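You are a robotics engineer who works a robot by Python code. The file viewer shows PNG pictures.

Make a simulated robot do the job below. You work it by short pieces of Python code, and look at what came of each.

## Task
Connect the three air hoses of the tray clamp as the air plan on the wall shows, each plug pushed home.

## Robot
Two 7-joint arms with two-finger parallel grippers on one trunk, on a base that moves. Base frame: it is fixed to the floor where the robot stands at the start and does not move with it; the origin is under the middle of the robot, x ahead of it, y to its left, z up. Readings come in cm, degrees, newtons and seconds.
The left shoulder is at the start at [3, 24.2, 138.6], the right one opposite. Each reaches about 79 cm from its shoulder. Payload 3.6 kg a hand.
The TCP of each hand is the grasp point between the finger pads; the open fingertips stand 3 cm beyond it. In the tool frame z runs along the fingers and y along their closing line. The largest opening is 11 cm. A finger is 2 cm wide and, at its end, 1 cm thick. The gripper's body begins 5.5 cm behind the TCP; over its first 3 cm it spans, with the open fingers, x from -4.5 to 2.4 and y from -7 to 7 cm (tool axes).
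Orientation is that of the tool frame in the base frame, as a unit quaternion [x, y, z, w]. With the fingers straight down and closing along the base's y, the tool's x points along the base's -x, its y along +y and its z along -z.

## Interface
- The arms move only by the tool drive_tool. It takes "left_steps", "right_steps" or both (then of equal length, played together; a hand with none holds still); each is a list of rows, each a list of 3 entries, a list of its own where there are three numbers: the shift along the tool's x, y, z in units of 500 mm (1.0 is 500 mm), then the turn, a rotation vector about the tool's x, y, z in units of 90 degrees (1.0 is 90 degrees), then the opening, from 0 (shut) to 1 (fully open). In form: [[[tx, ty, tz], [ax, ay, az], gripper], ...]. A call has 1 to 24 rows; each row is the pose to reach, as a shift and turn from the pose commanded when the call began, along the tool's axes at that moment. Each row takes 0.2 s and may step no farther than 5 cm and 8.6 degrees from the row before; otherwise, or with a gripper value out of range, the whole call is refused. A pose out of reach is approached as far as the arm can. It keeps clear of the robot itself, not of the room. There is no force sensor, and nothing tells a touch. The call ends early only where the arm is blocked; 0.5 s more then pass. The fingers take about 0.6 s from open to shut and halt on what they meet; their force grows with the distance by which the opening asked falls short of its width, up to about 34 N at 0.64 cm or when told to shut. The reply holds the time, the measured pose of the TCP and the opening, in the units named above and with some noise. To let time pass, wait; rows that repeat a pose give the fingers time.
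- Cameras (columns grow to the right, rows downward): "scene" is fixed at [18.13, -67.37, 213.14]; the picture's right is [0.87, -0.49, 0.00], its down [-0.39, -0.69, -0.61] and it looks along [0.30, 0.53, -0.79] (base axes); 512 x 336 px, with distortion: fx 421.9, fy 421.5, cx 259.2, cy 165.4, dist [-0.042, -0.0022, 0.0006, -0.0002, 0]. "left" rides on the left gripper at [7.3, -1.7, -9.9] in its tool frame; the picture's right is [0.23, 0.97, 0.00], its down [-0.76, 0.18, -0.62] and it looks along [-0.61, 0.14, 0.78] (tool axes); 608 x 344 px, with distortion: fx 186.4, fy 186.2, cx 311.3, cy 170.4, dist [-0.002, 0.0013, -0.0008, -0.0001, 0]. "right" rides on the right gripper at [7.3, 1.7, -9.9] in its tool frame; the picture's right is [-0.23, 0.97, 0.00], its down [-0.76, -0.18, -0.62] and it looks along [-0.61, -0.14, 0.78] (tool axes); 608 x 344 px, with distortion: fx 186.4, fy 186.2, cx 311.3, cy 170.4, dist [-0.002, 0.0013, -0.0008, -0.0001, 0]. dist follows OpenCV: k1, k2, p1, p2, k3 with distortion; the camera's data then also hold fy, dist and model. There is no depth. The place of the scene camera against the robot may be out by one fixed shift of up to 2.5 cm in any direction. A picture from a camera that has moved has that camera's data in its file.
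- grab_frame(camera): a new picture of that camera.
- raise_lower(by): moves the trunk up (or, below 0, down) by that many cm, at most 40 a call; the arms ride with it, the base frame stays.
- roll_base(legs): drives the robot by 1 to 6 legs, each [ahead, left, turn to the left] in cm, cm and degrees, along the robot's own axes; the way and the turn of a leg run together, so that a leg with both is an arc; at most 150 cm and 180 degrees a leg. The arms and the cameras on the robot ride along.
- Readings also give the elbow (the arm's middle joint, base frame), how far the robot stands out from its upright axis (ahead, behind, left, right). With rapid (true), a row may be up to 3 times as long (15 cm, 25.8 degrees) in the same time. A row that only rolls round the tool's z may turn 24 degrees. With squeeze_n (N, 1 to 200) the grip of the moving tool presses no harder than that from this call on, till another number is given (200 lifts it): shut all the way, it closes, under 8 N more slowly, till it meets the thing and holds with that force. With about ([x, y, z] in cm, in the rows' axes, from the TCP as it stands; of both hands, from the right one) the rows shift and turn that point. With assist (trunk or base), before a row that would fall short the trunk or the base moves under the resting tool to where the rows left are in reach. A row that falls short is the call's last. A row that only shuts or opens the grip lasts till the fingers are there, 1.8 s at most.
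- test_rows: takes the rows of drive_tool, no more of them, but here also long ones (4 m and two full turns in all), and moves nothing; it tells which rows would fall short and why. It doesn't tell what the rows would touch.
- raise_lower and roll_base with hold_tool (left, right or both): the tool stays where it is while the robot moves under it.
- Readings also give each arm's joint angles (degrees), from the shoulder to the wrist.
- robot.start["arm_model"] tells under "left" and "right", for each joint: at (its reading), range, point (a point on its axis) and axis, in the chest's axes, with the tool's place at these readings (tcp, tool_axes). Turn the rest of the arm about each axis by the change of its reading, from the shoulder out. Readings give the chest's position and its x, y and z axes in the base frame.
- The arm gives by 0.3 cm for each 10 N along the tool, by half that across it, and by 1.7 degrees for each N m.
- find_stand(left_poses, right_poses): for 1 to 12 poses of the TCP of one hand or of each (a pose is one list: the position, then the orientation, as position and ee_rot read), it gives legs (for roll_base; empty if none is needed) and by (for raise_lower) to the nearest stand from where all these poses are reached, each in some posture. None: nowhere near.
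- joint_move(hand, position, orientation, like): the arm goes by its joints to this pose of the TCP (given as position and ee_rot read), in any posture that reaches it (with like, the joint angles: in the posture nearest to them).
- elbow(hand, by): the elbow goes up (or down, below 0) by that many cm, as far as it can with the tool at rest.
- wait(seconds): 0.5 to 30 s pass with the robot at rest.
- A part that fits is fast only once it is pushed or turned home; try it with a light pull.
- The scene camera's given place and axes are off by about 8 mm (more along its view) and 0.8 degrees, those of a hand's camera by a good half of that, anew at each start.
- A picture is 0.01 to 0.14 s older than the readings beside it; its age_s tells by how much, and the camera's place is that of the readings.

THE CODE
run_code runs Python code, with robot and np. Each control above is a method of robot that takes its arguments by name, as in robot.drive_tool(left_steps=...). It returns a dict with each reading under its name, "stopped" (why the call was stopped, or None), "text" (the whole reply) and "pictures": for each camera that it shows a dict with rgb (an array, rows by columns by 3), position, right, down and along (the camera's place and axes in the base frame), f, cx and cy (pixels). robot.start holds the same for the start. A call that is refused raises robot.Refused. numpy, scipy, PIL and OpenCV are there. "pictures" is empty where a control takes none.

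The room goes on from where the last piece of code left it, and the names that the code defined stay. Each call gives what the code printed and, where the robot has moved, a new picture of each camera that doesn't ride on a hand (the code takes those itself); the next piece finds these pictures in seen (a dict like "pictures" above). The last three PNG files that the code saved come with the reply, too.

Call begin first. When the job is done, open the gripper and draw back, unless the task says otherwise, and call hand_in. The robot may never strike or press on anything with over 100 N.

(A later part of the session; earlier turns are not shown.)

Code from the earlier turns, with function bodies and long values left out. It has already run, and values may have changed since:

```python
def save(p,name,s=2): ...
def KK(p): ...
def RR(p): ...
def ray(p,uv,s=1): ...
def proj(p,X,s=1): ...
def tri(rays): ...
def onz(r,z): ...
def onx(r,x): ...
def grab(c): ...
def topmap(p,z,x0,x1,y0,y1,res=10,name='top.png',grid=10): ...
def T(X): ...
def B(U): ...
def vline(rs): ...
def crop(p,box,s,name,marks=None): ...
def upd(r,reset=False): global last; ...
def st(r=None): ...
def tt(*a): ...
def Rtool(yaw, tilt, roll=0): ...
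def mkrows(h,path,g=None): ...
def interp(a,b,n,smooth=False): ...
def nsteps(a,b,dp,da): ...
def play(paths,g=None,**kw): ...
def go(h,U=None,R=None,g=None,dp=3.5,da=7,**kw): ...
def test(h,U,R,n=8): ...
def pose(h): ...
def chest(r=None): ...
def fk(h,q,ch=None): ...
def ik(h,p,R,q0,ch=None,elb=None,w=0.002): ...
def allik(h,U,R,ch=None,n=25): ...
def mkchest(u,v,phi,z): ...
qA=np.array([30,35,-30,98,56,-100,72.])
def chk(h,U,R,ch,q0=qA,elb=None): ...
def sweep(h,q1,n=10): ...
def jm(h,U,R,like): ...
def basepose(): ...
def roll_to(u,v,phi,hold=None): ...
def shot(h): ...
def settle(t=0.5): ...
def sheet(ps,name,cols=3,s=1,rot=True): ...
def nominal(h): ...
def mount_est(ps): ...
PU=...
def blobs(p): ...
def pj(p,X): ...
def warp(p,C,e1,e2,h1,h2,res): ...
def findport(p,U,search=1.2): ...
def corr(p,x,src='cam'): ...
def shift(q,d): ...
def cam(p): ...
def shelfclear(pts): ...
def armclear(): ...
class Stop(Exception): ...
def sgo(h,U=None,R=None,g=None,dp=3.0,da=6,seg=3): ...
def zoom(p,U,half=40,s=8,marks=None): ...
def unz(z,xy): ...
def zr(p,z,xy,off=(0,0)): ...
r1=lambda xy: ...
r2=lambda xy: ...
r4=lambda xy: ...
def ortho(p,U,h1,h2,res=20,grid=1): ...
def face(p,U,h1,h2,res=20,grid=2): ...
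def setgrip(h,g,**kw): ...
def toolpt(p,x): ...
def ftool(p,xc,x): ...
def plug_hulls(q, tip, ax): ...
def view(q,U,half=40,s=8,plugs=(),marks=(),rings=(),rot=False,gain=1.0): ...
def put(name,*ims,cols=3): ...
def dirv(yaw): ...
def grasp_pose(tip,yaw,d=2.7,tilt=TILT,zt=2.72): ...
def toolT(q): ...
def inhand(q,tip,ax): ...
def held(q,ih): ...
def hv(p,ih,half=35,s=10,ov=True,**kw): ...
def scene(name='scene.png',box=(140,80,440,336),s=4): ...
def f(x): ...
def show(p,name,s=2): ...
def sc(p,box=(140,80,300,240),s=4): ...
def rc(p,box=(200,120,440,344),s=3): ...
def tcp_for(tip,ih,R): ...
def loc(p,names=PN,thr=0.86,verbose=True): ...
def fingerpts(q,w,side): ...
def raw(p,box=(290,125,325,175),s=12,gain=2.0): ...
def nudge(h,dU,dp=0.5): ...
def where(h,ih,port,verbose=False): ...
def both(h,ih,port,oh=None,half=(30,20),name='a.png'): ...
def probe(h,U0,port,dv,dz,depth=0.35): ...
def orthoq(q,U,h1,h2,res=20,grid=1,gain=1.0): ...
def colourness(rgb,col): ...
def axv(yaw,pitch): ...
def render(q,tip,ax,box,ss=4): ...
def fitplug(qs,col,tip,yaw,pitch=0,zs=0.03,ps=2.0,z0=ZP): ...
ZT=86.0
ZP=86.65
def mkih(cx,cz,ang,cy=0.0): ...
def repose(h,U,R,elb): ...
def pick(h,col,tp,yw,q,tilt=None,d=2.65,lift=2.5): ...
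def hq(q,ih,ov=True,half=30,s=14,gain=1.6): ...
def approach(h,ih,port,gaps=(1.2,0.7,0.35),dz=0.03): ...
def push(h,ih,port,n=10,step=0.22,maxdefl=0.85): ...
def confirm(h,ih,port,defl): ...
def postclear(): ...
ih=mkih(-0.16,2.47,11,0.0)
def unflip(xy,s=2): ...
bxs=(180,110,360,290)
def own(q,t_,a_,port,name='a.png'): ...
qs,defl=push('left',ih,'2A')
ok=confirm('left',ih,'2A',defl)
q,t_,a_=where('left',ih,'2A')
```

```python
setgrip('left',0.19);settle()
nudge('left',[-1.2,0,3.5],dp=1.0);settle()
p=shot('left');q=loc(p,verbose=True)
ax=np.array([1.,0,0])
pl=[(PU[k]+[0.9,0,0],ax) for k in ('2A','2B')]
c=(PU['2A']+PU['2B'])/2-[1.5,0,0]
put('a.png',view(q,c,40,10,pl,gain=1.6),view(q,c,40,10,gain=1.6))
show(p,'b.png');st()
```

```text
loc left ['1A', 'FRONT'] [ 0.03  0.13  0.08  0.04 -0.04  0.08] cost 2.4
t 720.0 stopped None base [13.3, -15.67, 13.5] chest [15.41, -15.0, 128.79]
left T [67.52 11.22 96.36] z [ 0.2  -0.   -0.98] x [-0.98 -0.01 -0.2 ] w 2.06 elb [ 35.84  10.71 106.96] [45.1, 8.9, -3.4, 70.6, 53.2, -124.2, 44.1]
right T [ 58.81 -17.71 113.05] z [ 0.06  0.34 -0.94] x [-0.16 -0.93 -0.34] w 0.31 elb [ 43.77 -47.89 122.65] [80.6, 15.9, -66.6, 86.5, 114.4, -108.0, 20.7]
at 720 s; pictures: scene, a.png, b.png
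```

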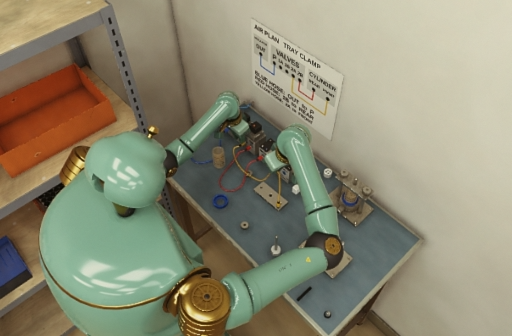

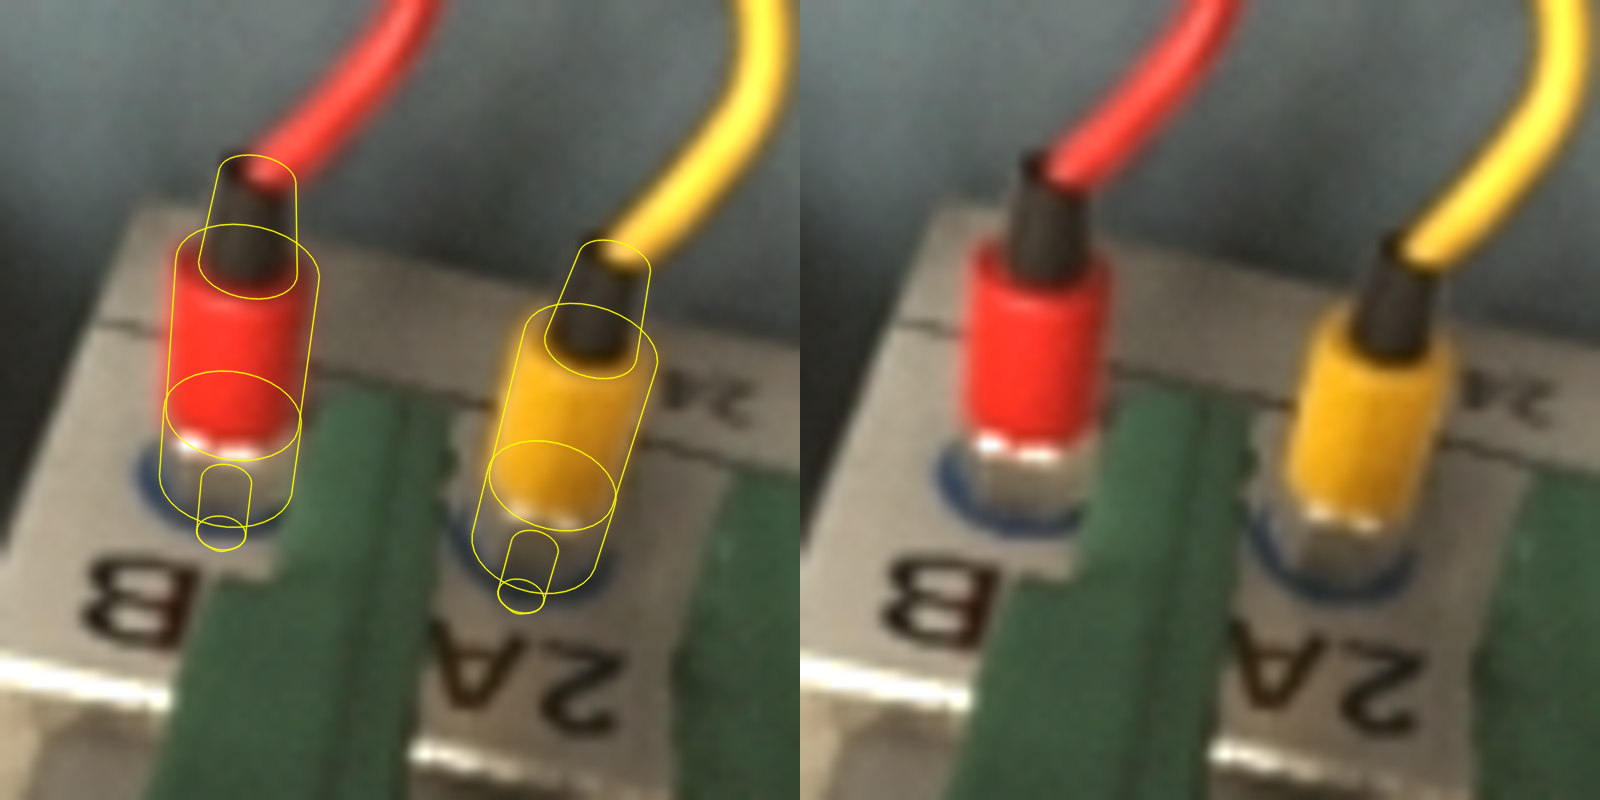

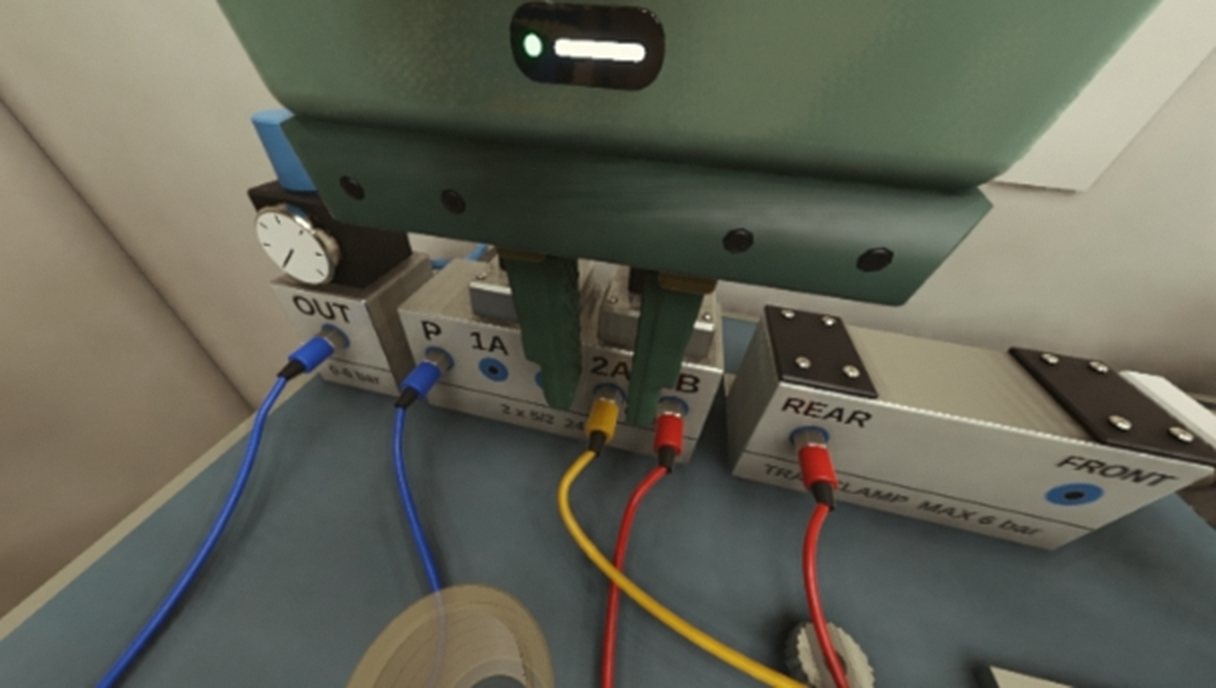

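```python
sgo('left',[63,11,106],Rtool(0,12),dp=2.0);settle()
pl_=shot('left');pr_=shot('right')
show(pl_,'a.png');show(pr_,'b.png');st()
```

```text
t 722.6 stopped None base [13.3, -15.67, 13.5] chest [15.5, -14.95, 128.61]
left T [ 62.81  10.83 105.87] z [ 0.21 -0.   -0.98] x [-0.98 -0.   -0.21] w 2.06 elb [ 37.02   0.91 108.45] [48.6, -11.6, 21.3, 92.3, 51.1, -164.3, 50.1]
right T [ 58.81 -17.7  113.05] z [ 0.06  0.33 -0.94] x [-0.16 -0.93 -0.34] w 0.31 elb [ 43.77 -47.89 122.65] [80.8, 15.9, -66.6, 86.5, 114.6, -108.1, 20.8]
at 723 s; pictures: scene, a.png, b.png
```

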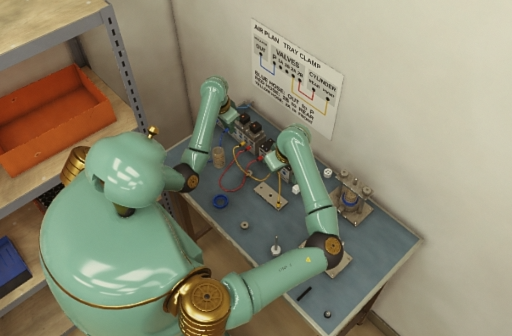

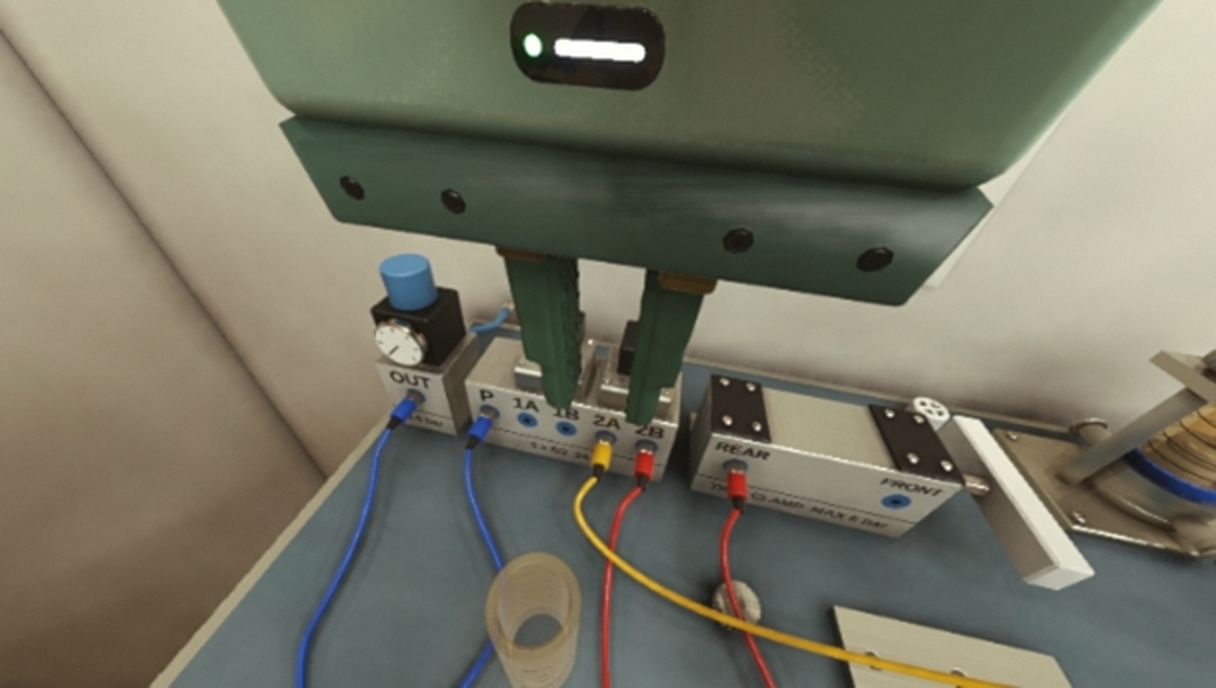

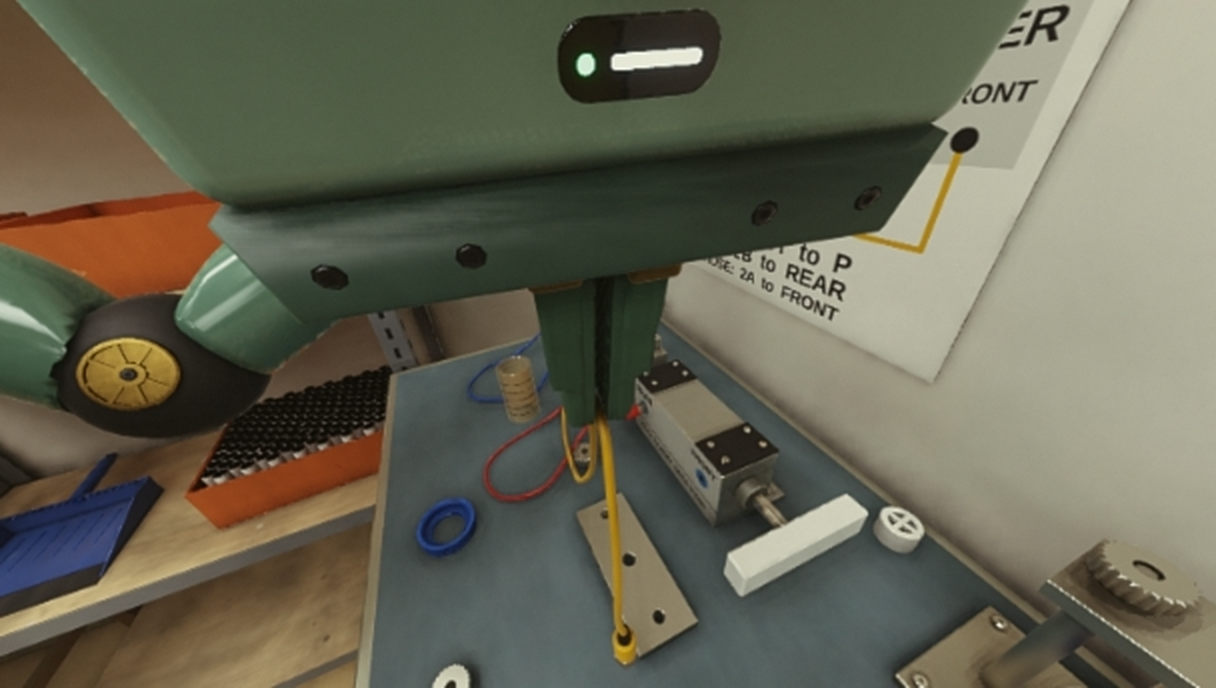

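```python
print([ (j['range']) for j in robot.start['arm_model']['left']['joints']] if 'joints' in robot.start['arm_model']['left'] else robot.start['arm_model']['left'])
sgo('left',[63,16,107],Rtool(-20,12),dp=2.0)
sgo('right',[55.5,-18.5,112],Rtool(85,20),dp=0.8);settle(1.5)
pr_=shot('right');q=cam(pr_)
show(pr_,'b.png');st()
put('a.png',orthoq(q,[55,-14,ZT],20,14,res=20,grid=2))
```

```text
{'at': [85.63, 51.94, -84.49, 137.81, -129.45, 114.1, -131.83], 'range': [[-66.0, 170.0], [-23.0, 147.0], [-147.0, 147.0], [2.0, 144.0], [-164.0, 164.0], [-164.0, 164.0], [-172.0, 172.0]], 'point': [[1.94, 17.37, 0.02], [1.94, 24.17, 0.02], [7.7, 31.54, -0.41], [23.42, 46.95, -1.33], [27.01, 37.99, -0.8], [28.47, 18.5, 0.36], [28.62, 18.49, -5.14]], 'axis': [[0.0, -1.0, 0.0], [0.0758, 0.0, 0.9971], [-0.6147, -0.7874, 0.0467], [0.0, -0.0593, -0.9982], [-0.0743, 0.9955, -0.0591], [0.6297, 0.5801, 0.5167], [-0.0269, 0.001, 0.9996]], 'slides': [False, False, False, False, False, False, False], 'tcp': [28.98, 18.48, -18.63], 'tool_axes': [[-0.9996, -0.0032, -0.0269], [-0.0031, 1.0, -0.0011], [0.0269, -0.001, -0.9996]]}
t 727.4 stopped None base [13.3, -15.67, 13.5] chest [15.5, -14.97, 128.61]
left T [ 62.95  16.07 106.88] z [ 0.19 -0.07 -0.98] x [-0.92  0.34 -0.21] w 2.06 elb [ 39.29   2.   111.09] [55.6, -10.3, 34.0, 88.2, 47.1, -164.6, 19.8]
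right T [ 55.36 -18.38 111.94] z [ 0.03  0.34 -0.94] x [-0.08 -0.94 -0.34] w 0.31 elb [ 43.11 -49.75 121.64] [78.7, 19.5, -67.3, 95.6, 115.5, -107.6, 21.0]
at 728 s; pictures: scene, b.png, a.png
```

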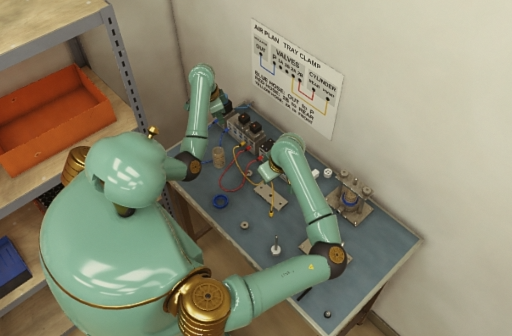

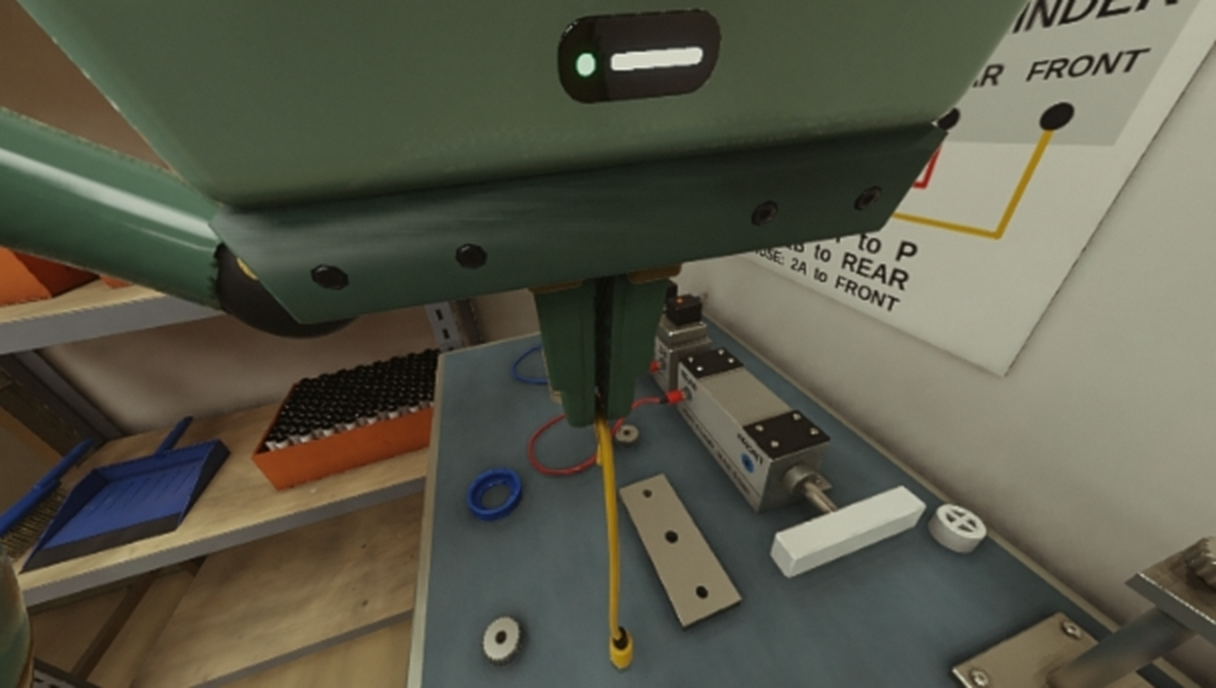

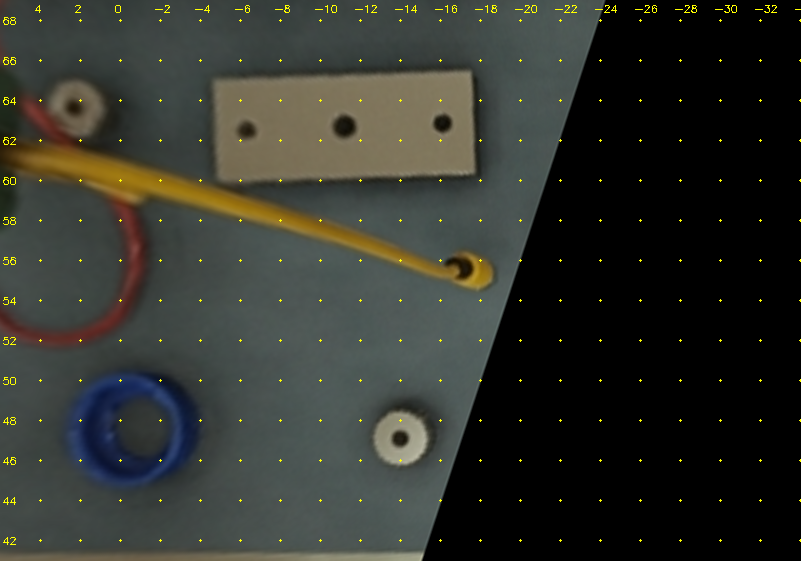

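```python
Rr=Rtool(88,20)
for U in ([56,-17.5,109],[56,-14.5,107.5],[56,-11,105],[56,-8,102]):
    sgo('right',U,Rr,dp=0.7)
settle(1.0)
pr_=shot('right');q=cam(pr_)
show(pr_,'b.png');st()
put('a.png',orthoq(q,[55,-8,ZT],20,14,res=20,grid=2),sc(scene(),(200,120,330,250)))
```

```text
t 738.5 stopped None base [13.3, -15.67, 13.5] chest [15.49, -14.96, 128.66]
left T [ 62.95  16.08 106.88] z [ 0.2  -0.07 -0.98] x [-0.92  0.34 -0.21] w 2.06 elb [ 39.29   2.   111.09] [55.5, -10.2, 33.9, 88.1, 47.2, -164.5, 19.7]
right T [ 55.78  -7.78 102.02] z [ 0.01  0.34 -0.94] x [-0.04 -0.94 -0.34] w 0.31 elb [ 42.24 -39.78 116.04] [68.8, 0.7, -70.2, 75.0, 97.2, -98.0, 9.3]
Traceback (most recent call last):
  File "code101", line 7, in <module>
    put('a.png',orthoq(q,[55,-8,ZT],20,14,res=20,grid=2),sc(scene(),(200,120,330,250)))
                                                         ~~^^^^^^^^^^^^^^^^^^^^^^^^^^^
  File "code37", line 6, in sc
    im=Image.fromarray(p['rgb']).crop(box); return np.array(im.resize((im.width*s,im.height*s),Image.BICUBIC))
                       ~^^^^^^^
TypeError: 'NoneType' object is not subscriptable
at 739 s; pictures: scene, b.png, scene.png
```

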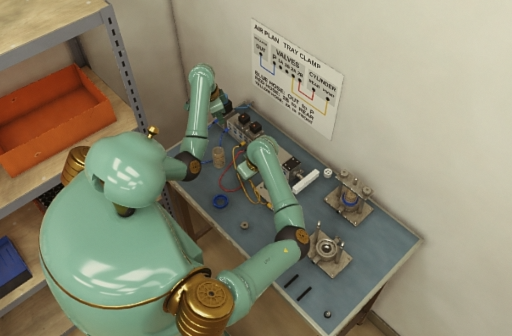

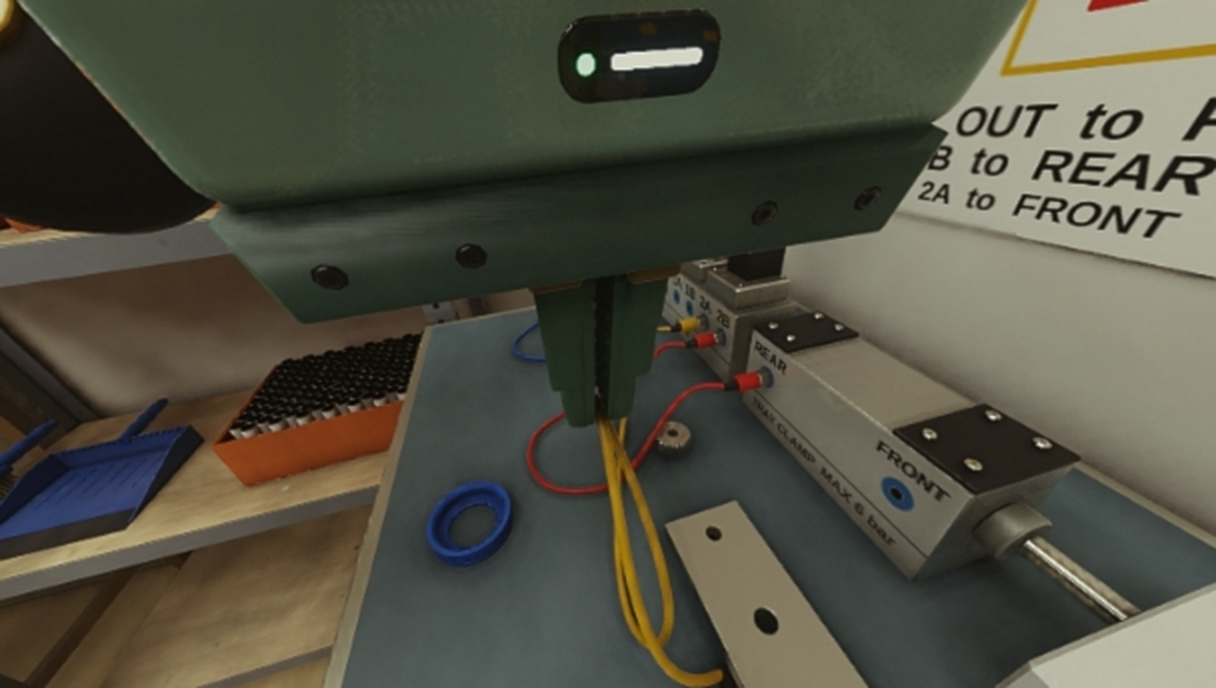

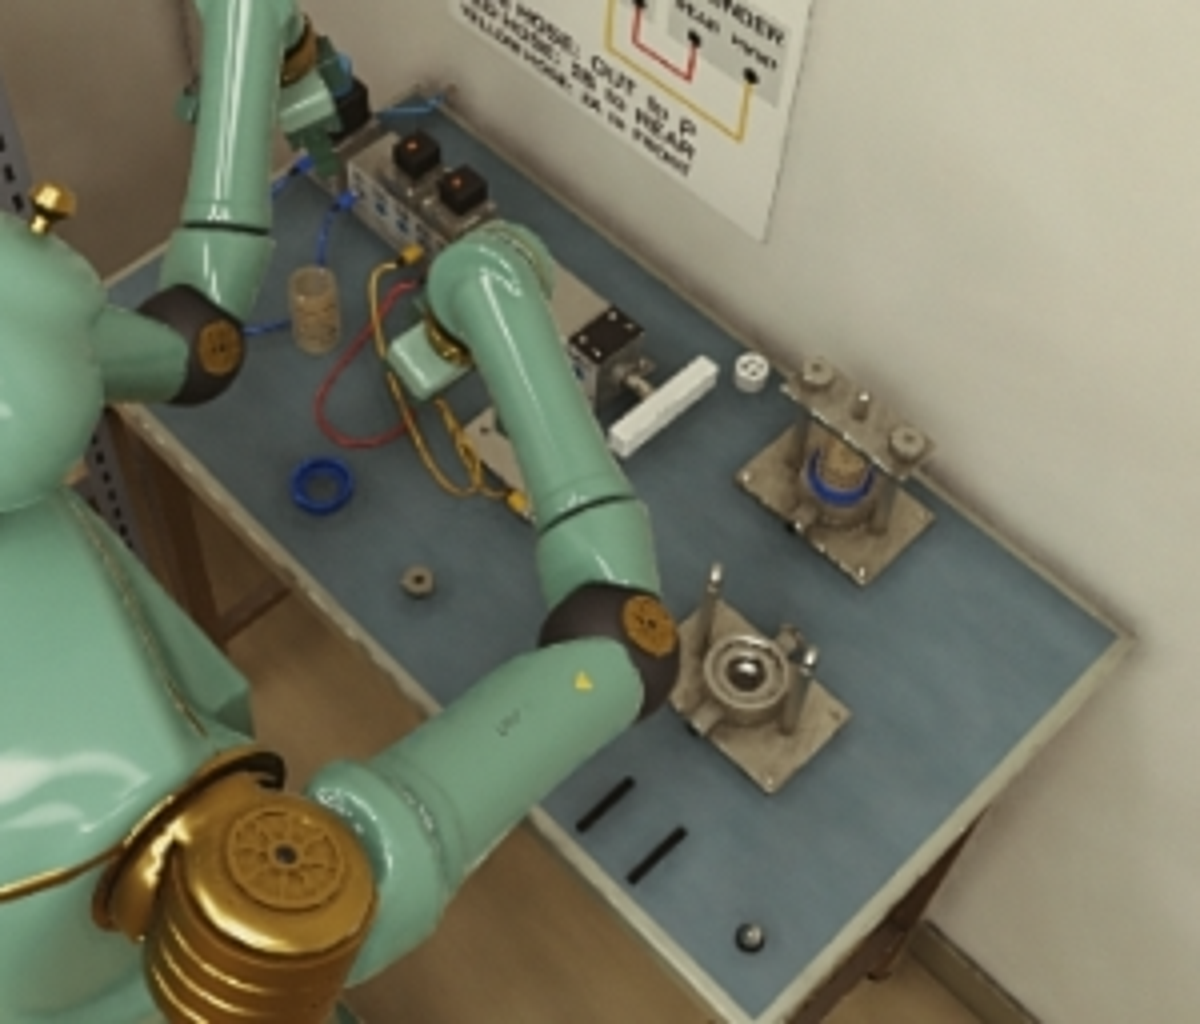

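```python
upd(robot.elbow(hand='left',by=-6));st();print(armclear())
sgo('right',[52.5,-8,103],Rr,dp=0.6);settle(1.0)
pr_=shot('right');q=cam(pr_)
show(pr_,'b.png');st();scene()
```

```text
t 739.0 stopped None base [13.3, -15.67, 13.5] chest [15.49, -14.96, 128.66]
left T [ 62.95  16.08 106.88] z [ 0.2  -0.07 -0.98] x [-0.92  0.34 -0.21] w 2.06 elb [ 39.29   2.   111.09] [55.5, -10.2, 33.9, 88.1, 47.2, -164.5, 19.7]
right T [ 55.78  -7.77 102.02] z [ 0.01  0.34 -0.94] x [-0.04 -0.94 -0.34] w 0.31 elb [ 42.24 -39.78 116.04] [68.8, 0.7, -70.2, 75.0, 97.2, -98.0, 9.3]
23.574713054376527
t 742.0 stopped None base [13.3, -15.67, 13.5] chest [15.49, -14.96, 128.66]
left T [ 62.95  16.08 106.88] z [ 0.2  -0.07 -0.98] x [-0.92  0.34 -0.21] w 2.06 elb [ 39.29   2.   111.09] [55.5, -10.2, 33.9, 88.1, 47.2, -164.5, 19.7]
right T [ 52.5   -7.85 103.05] z [ 0.01  0.34 -0.94] x [-0.04 -0.94 -0.34] w 0.31 elb [ 42.12 -41.29 115.89] [68.8, 3.3, -72.3, 85.1, 98.1, -99.6, 17.9]
at 742 s; pictures: scene, b.png, scene.png
```

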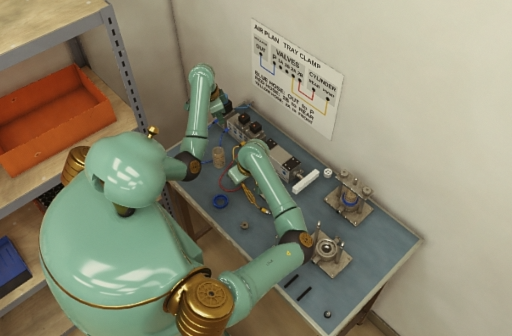

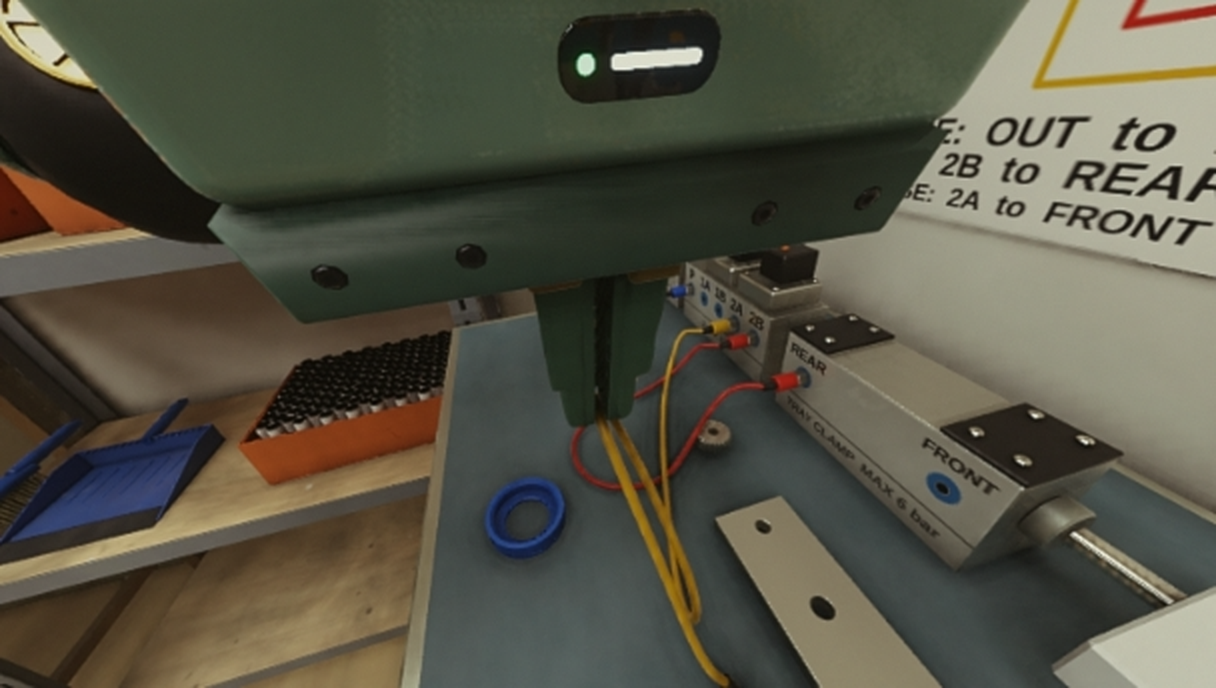

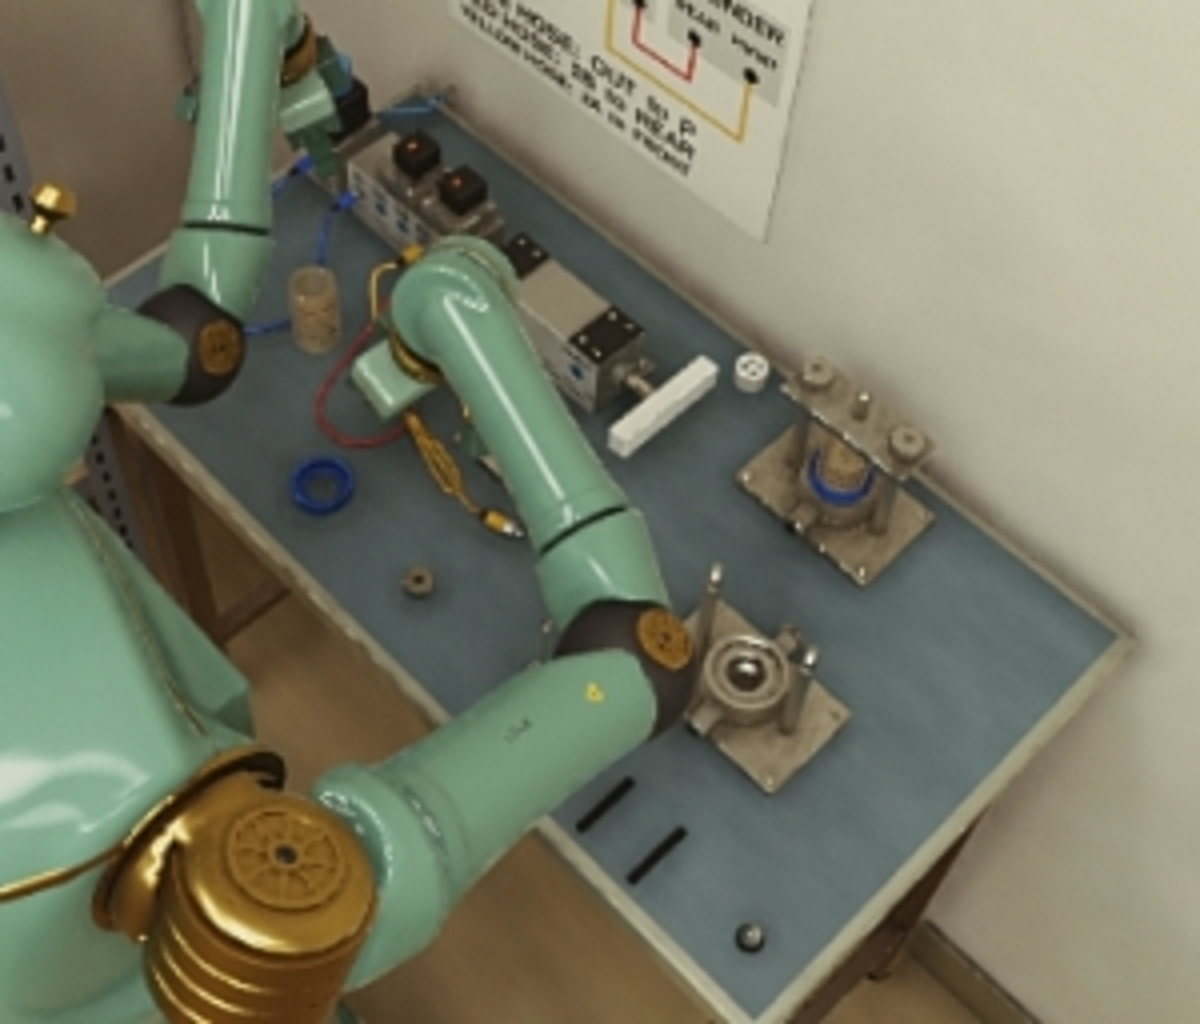

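```python
print(qA)
UL=[62,14,107];RL=Rtool(-30,15)
for e in ([33,16,107],[33,22,112]):
    qq=repose('left',UL,RL,e);print(qq)
```

```text
[  30.   35.  -30.   98.   56. -100.   72.]
left [62, 14, 107] err 0.0 [  46.   31.  -14.   93.  103. -144.   46.] elb [ 34.  22. 110.]
min [ 62.    14.   106.94 109.58  12.87] max [ 66.06  17.39 111.74 111.07  23.57]
[  46.07   31.37  -14.31   92.94  102.55 -144.31   45.78]
left [62, 14, 107] err 0.0 [  49.   39.  -24.   93.  103. -132.   43.] elb [ 33.  25. 113.]
min [ 62.    14.   106.94 110.47   9.95] max [ 67.14  17.42 113.76 112.65  23.57]
[  49.14   38.64  -23.98   92.94  102.82 -132.24   42.63]
at 742 s; pictures: none, as the robot has not moved
```

```python
qq=repose('left',UL,RL,[33,16,107])
jm('left',UL,RL,qq);settle();st();print(armclear())
pl_=shot('left');show(pl_,'a.png');scene()
```

```text
left [62, 14, 107] err 0.0 [  46.   31.  -14.   93.  103. -144.   46.] elb [ 34.  22. 110.]
min [ 62.    14.   106.94 109.58  12.87] max [ 66.06  17.39 111.74 111.07  23.57]
t 744.3 stopped None base [13.3, -15.67, 13.5] chest [15.49, -14.96, 128.64]
left T [ 61.97  14.01 106.95] z [ 0.23 -0.13 -0.96] x [-0.84  0.48 -0.26] w 2.06 elb [ 33.21  22.87 111.24] [46.8, 34.3, -17.9, 93.4, 102.3, -139.3, 44.7]
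right T [ 52.49  -7.84 103.05] z [ 0.01  0.34 -0.94] x [-0.04 -0.94 -0.34] w 0.31 elb [ 42.12 -41.29 115.89] [68.8, 3.3, -72.2, 85.1, 98.1, -99.6, 17.9]
11.659995011224488
at 744 s; pictures: scene, a.png, scene.png
```

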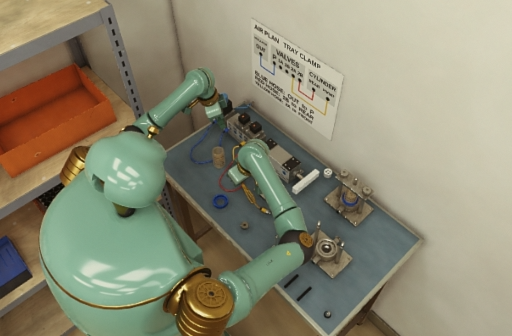

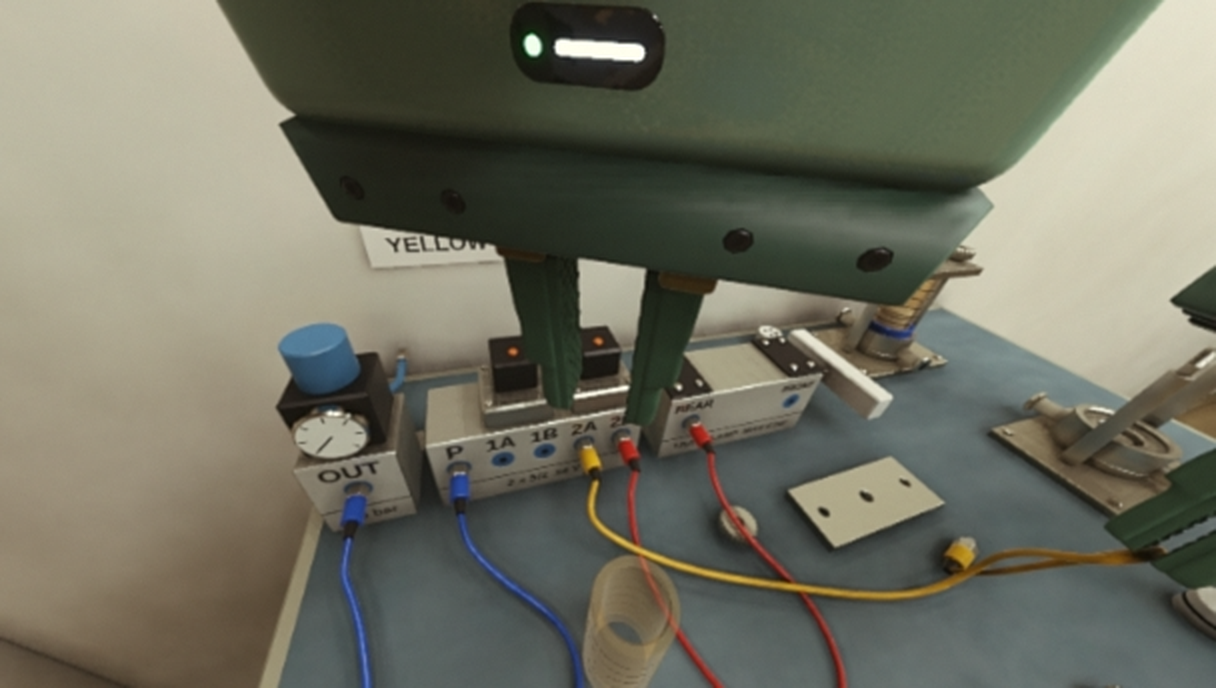

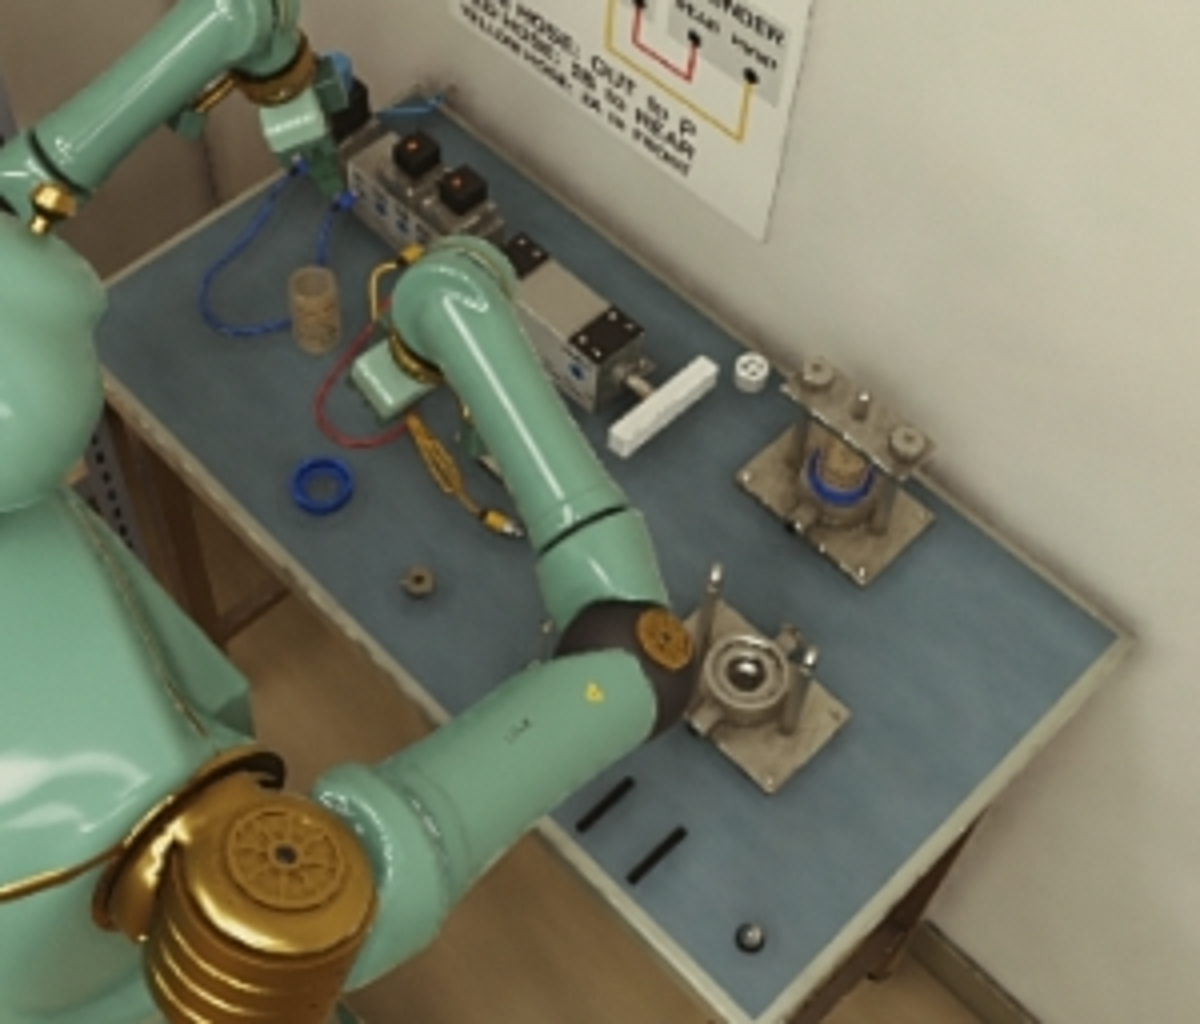

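```python
test('right',[46,-7,93],Rr)
sgo('right',[48.5,-7.5,100],Rr,dp=0.6)
sgo('right',[46,-7.5,96],Rr,dp=0.6);settle(1.0)
pl_=shot('left');show(pl_,'a.png');pr_=shot('right');show(pr_,'b.png');scene();st()
```

```text
every row is in reach
t 749.5 stopped None base [13.3, -15.67, 13.5] chest [15.48, -14.96, 128.66]
left T [ 61.97  14.01 106.94] z [ 0.23 -0.13 -0.96] x [-0.84  0.48 -0.26] w 2.06 elb [ 33.21  22.87 111.24] [46.8, 34.2, -17.9, 93.4, 102.2, -139.2, 44.7]
right T [45.88 -7.41 95.92] z [ 0.01  0.34 -0.94] x [-0.04 -0.94 -0.34] w 0.31 elb [ 39.32 -41.87 111.11] [58.6, 5.0, -77.9, 93.9, 85.5, -94.9, 23.0]
at 750 s; pictures: scene, a.png, b.png, scene.png
```

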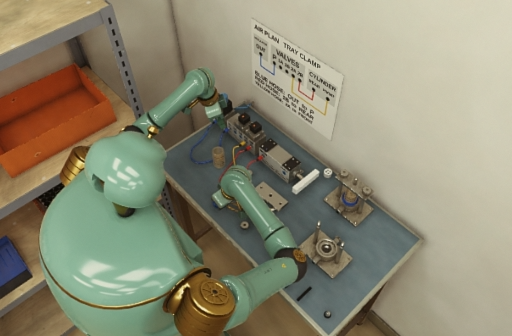

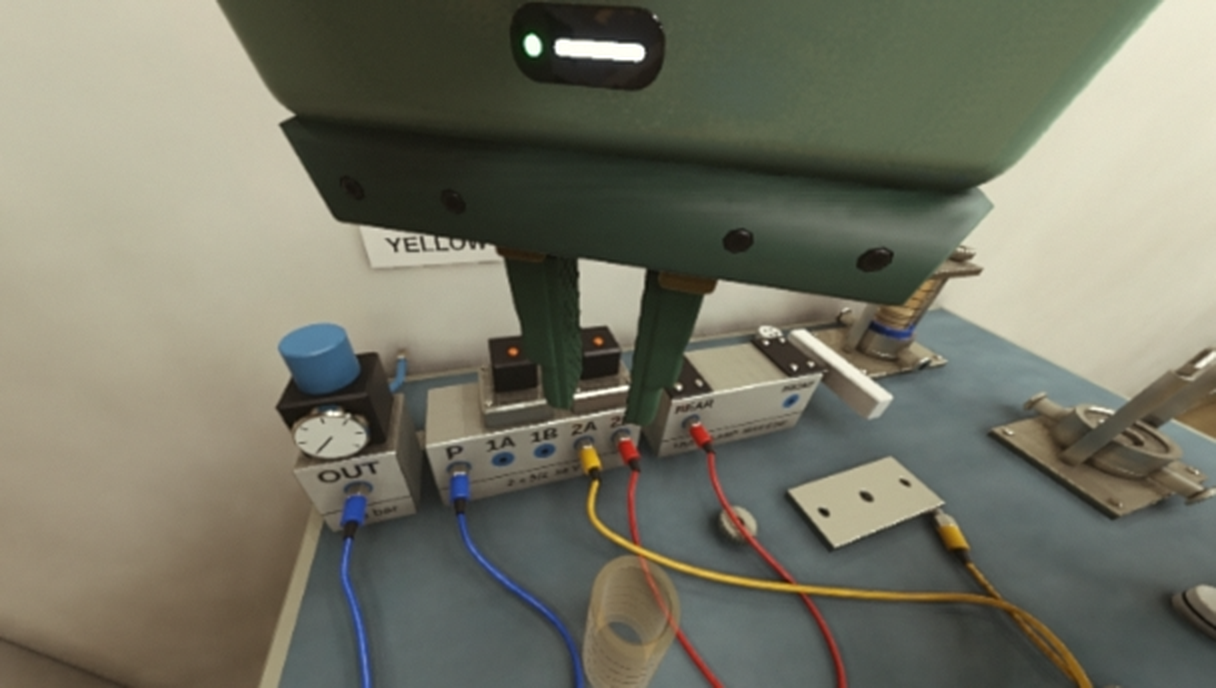

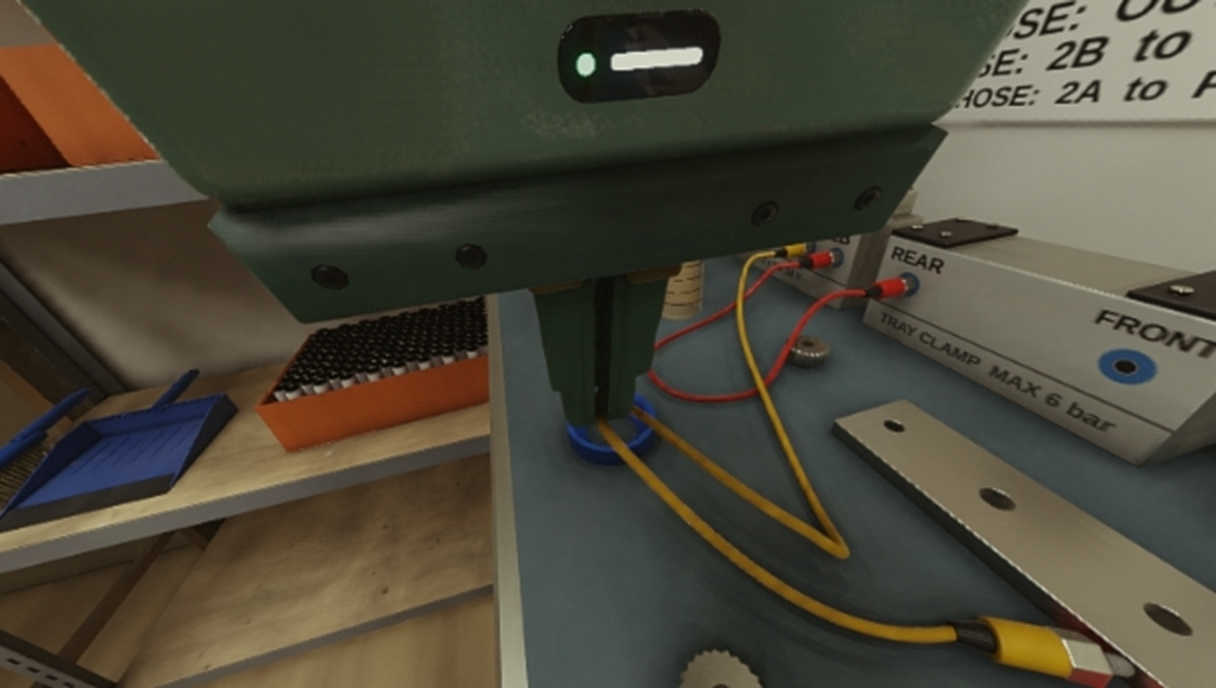

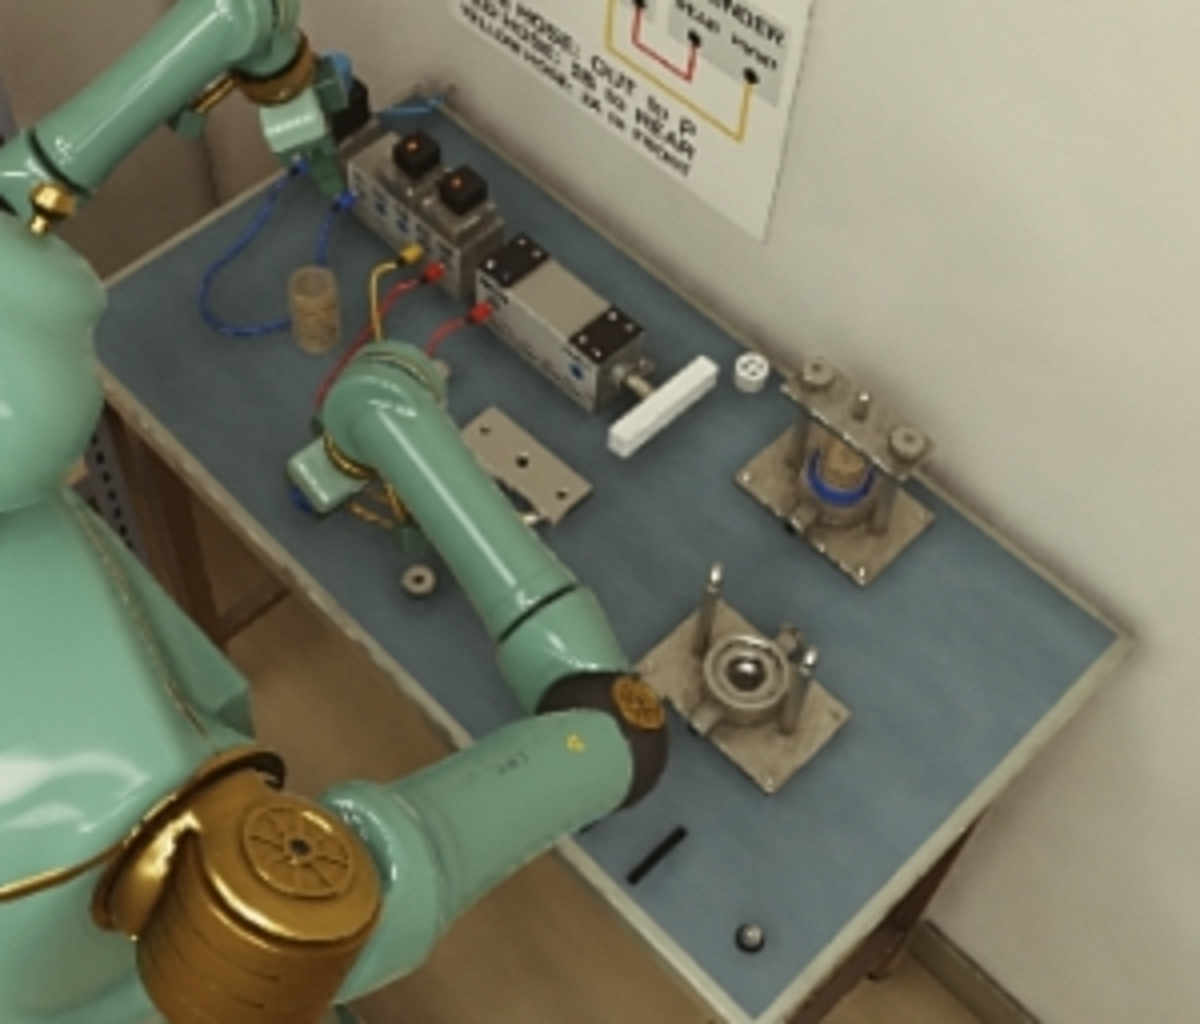

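```python
test('right',[43.5,-5.5,92],Rr)
sgo('right',[43.5,-5.0,94],Rr,dp=0.5);settle(0.8)
pr_=shot('right');show(pr_,'b.png');st()
pl_=shot('left');q=loc(pl_,verbose=True);put('a.png',orthoq(q,[55,-10,ZP],16,12,res=25,grid=2))
```

```text
every row is in reach
t 752.5 stopped None base [13.3, -15.67, 13.5] chest [15.48, -14.96, 128.66]
left T [ 61.97  14.01 106.94] z [ 0.23 -0.13 -0.96] x [-0.84  0.48 -0.26] w 2.06 elb [ 33.21  22.87 111.24] [46.8, 34.2, -17.9, 93.4, 102.2, -139.2, 44.7]
right T [43.26 -4.96 94.07] z [ 0.01  0.34 -0.94] x [-0.04 -0.94 -0.34] w 0.31 elb [ 38.39 -40.06 109.72] [56.0, 1.0, -80.7, 92.2, 80.8, -93.2, 25.3]
loc left ['1A', '1B'] [ 0.09 -0.02  0.04 -0.01 -0.08 -0.01] cost 1.3
at 753 s; pictures: scene, b.png, a.png
```

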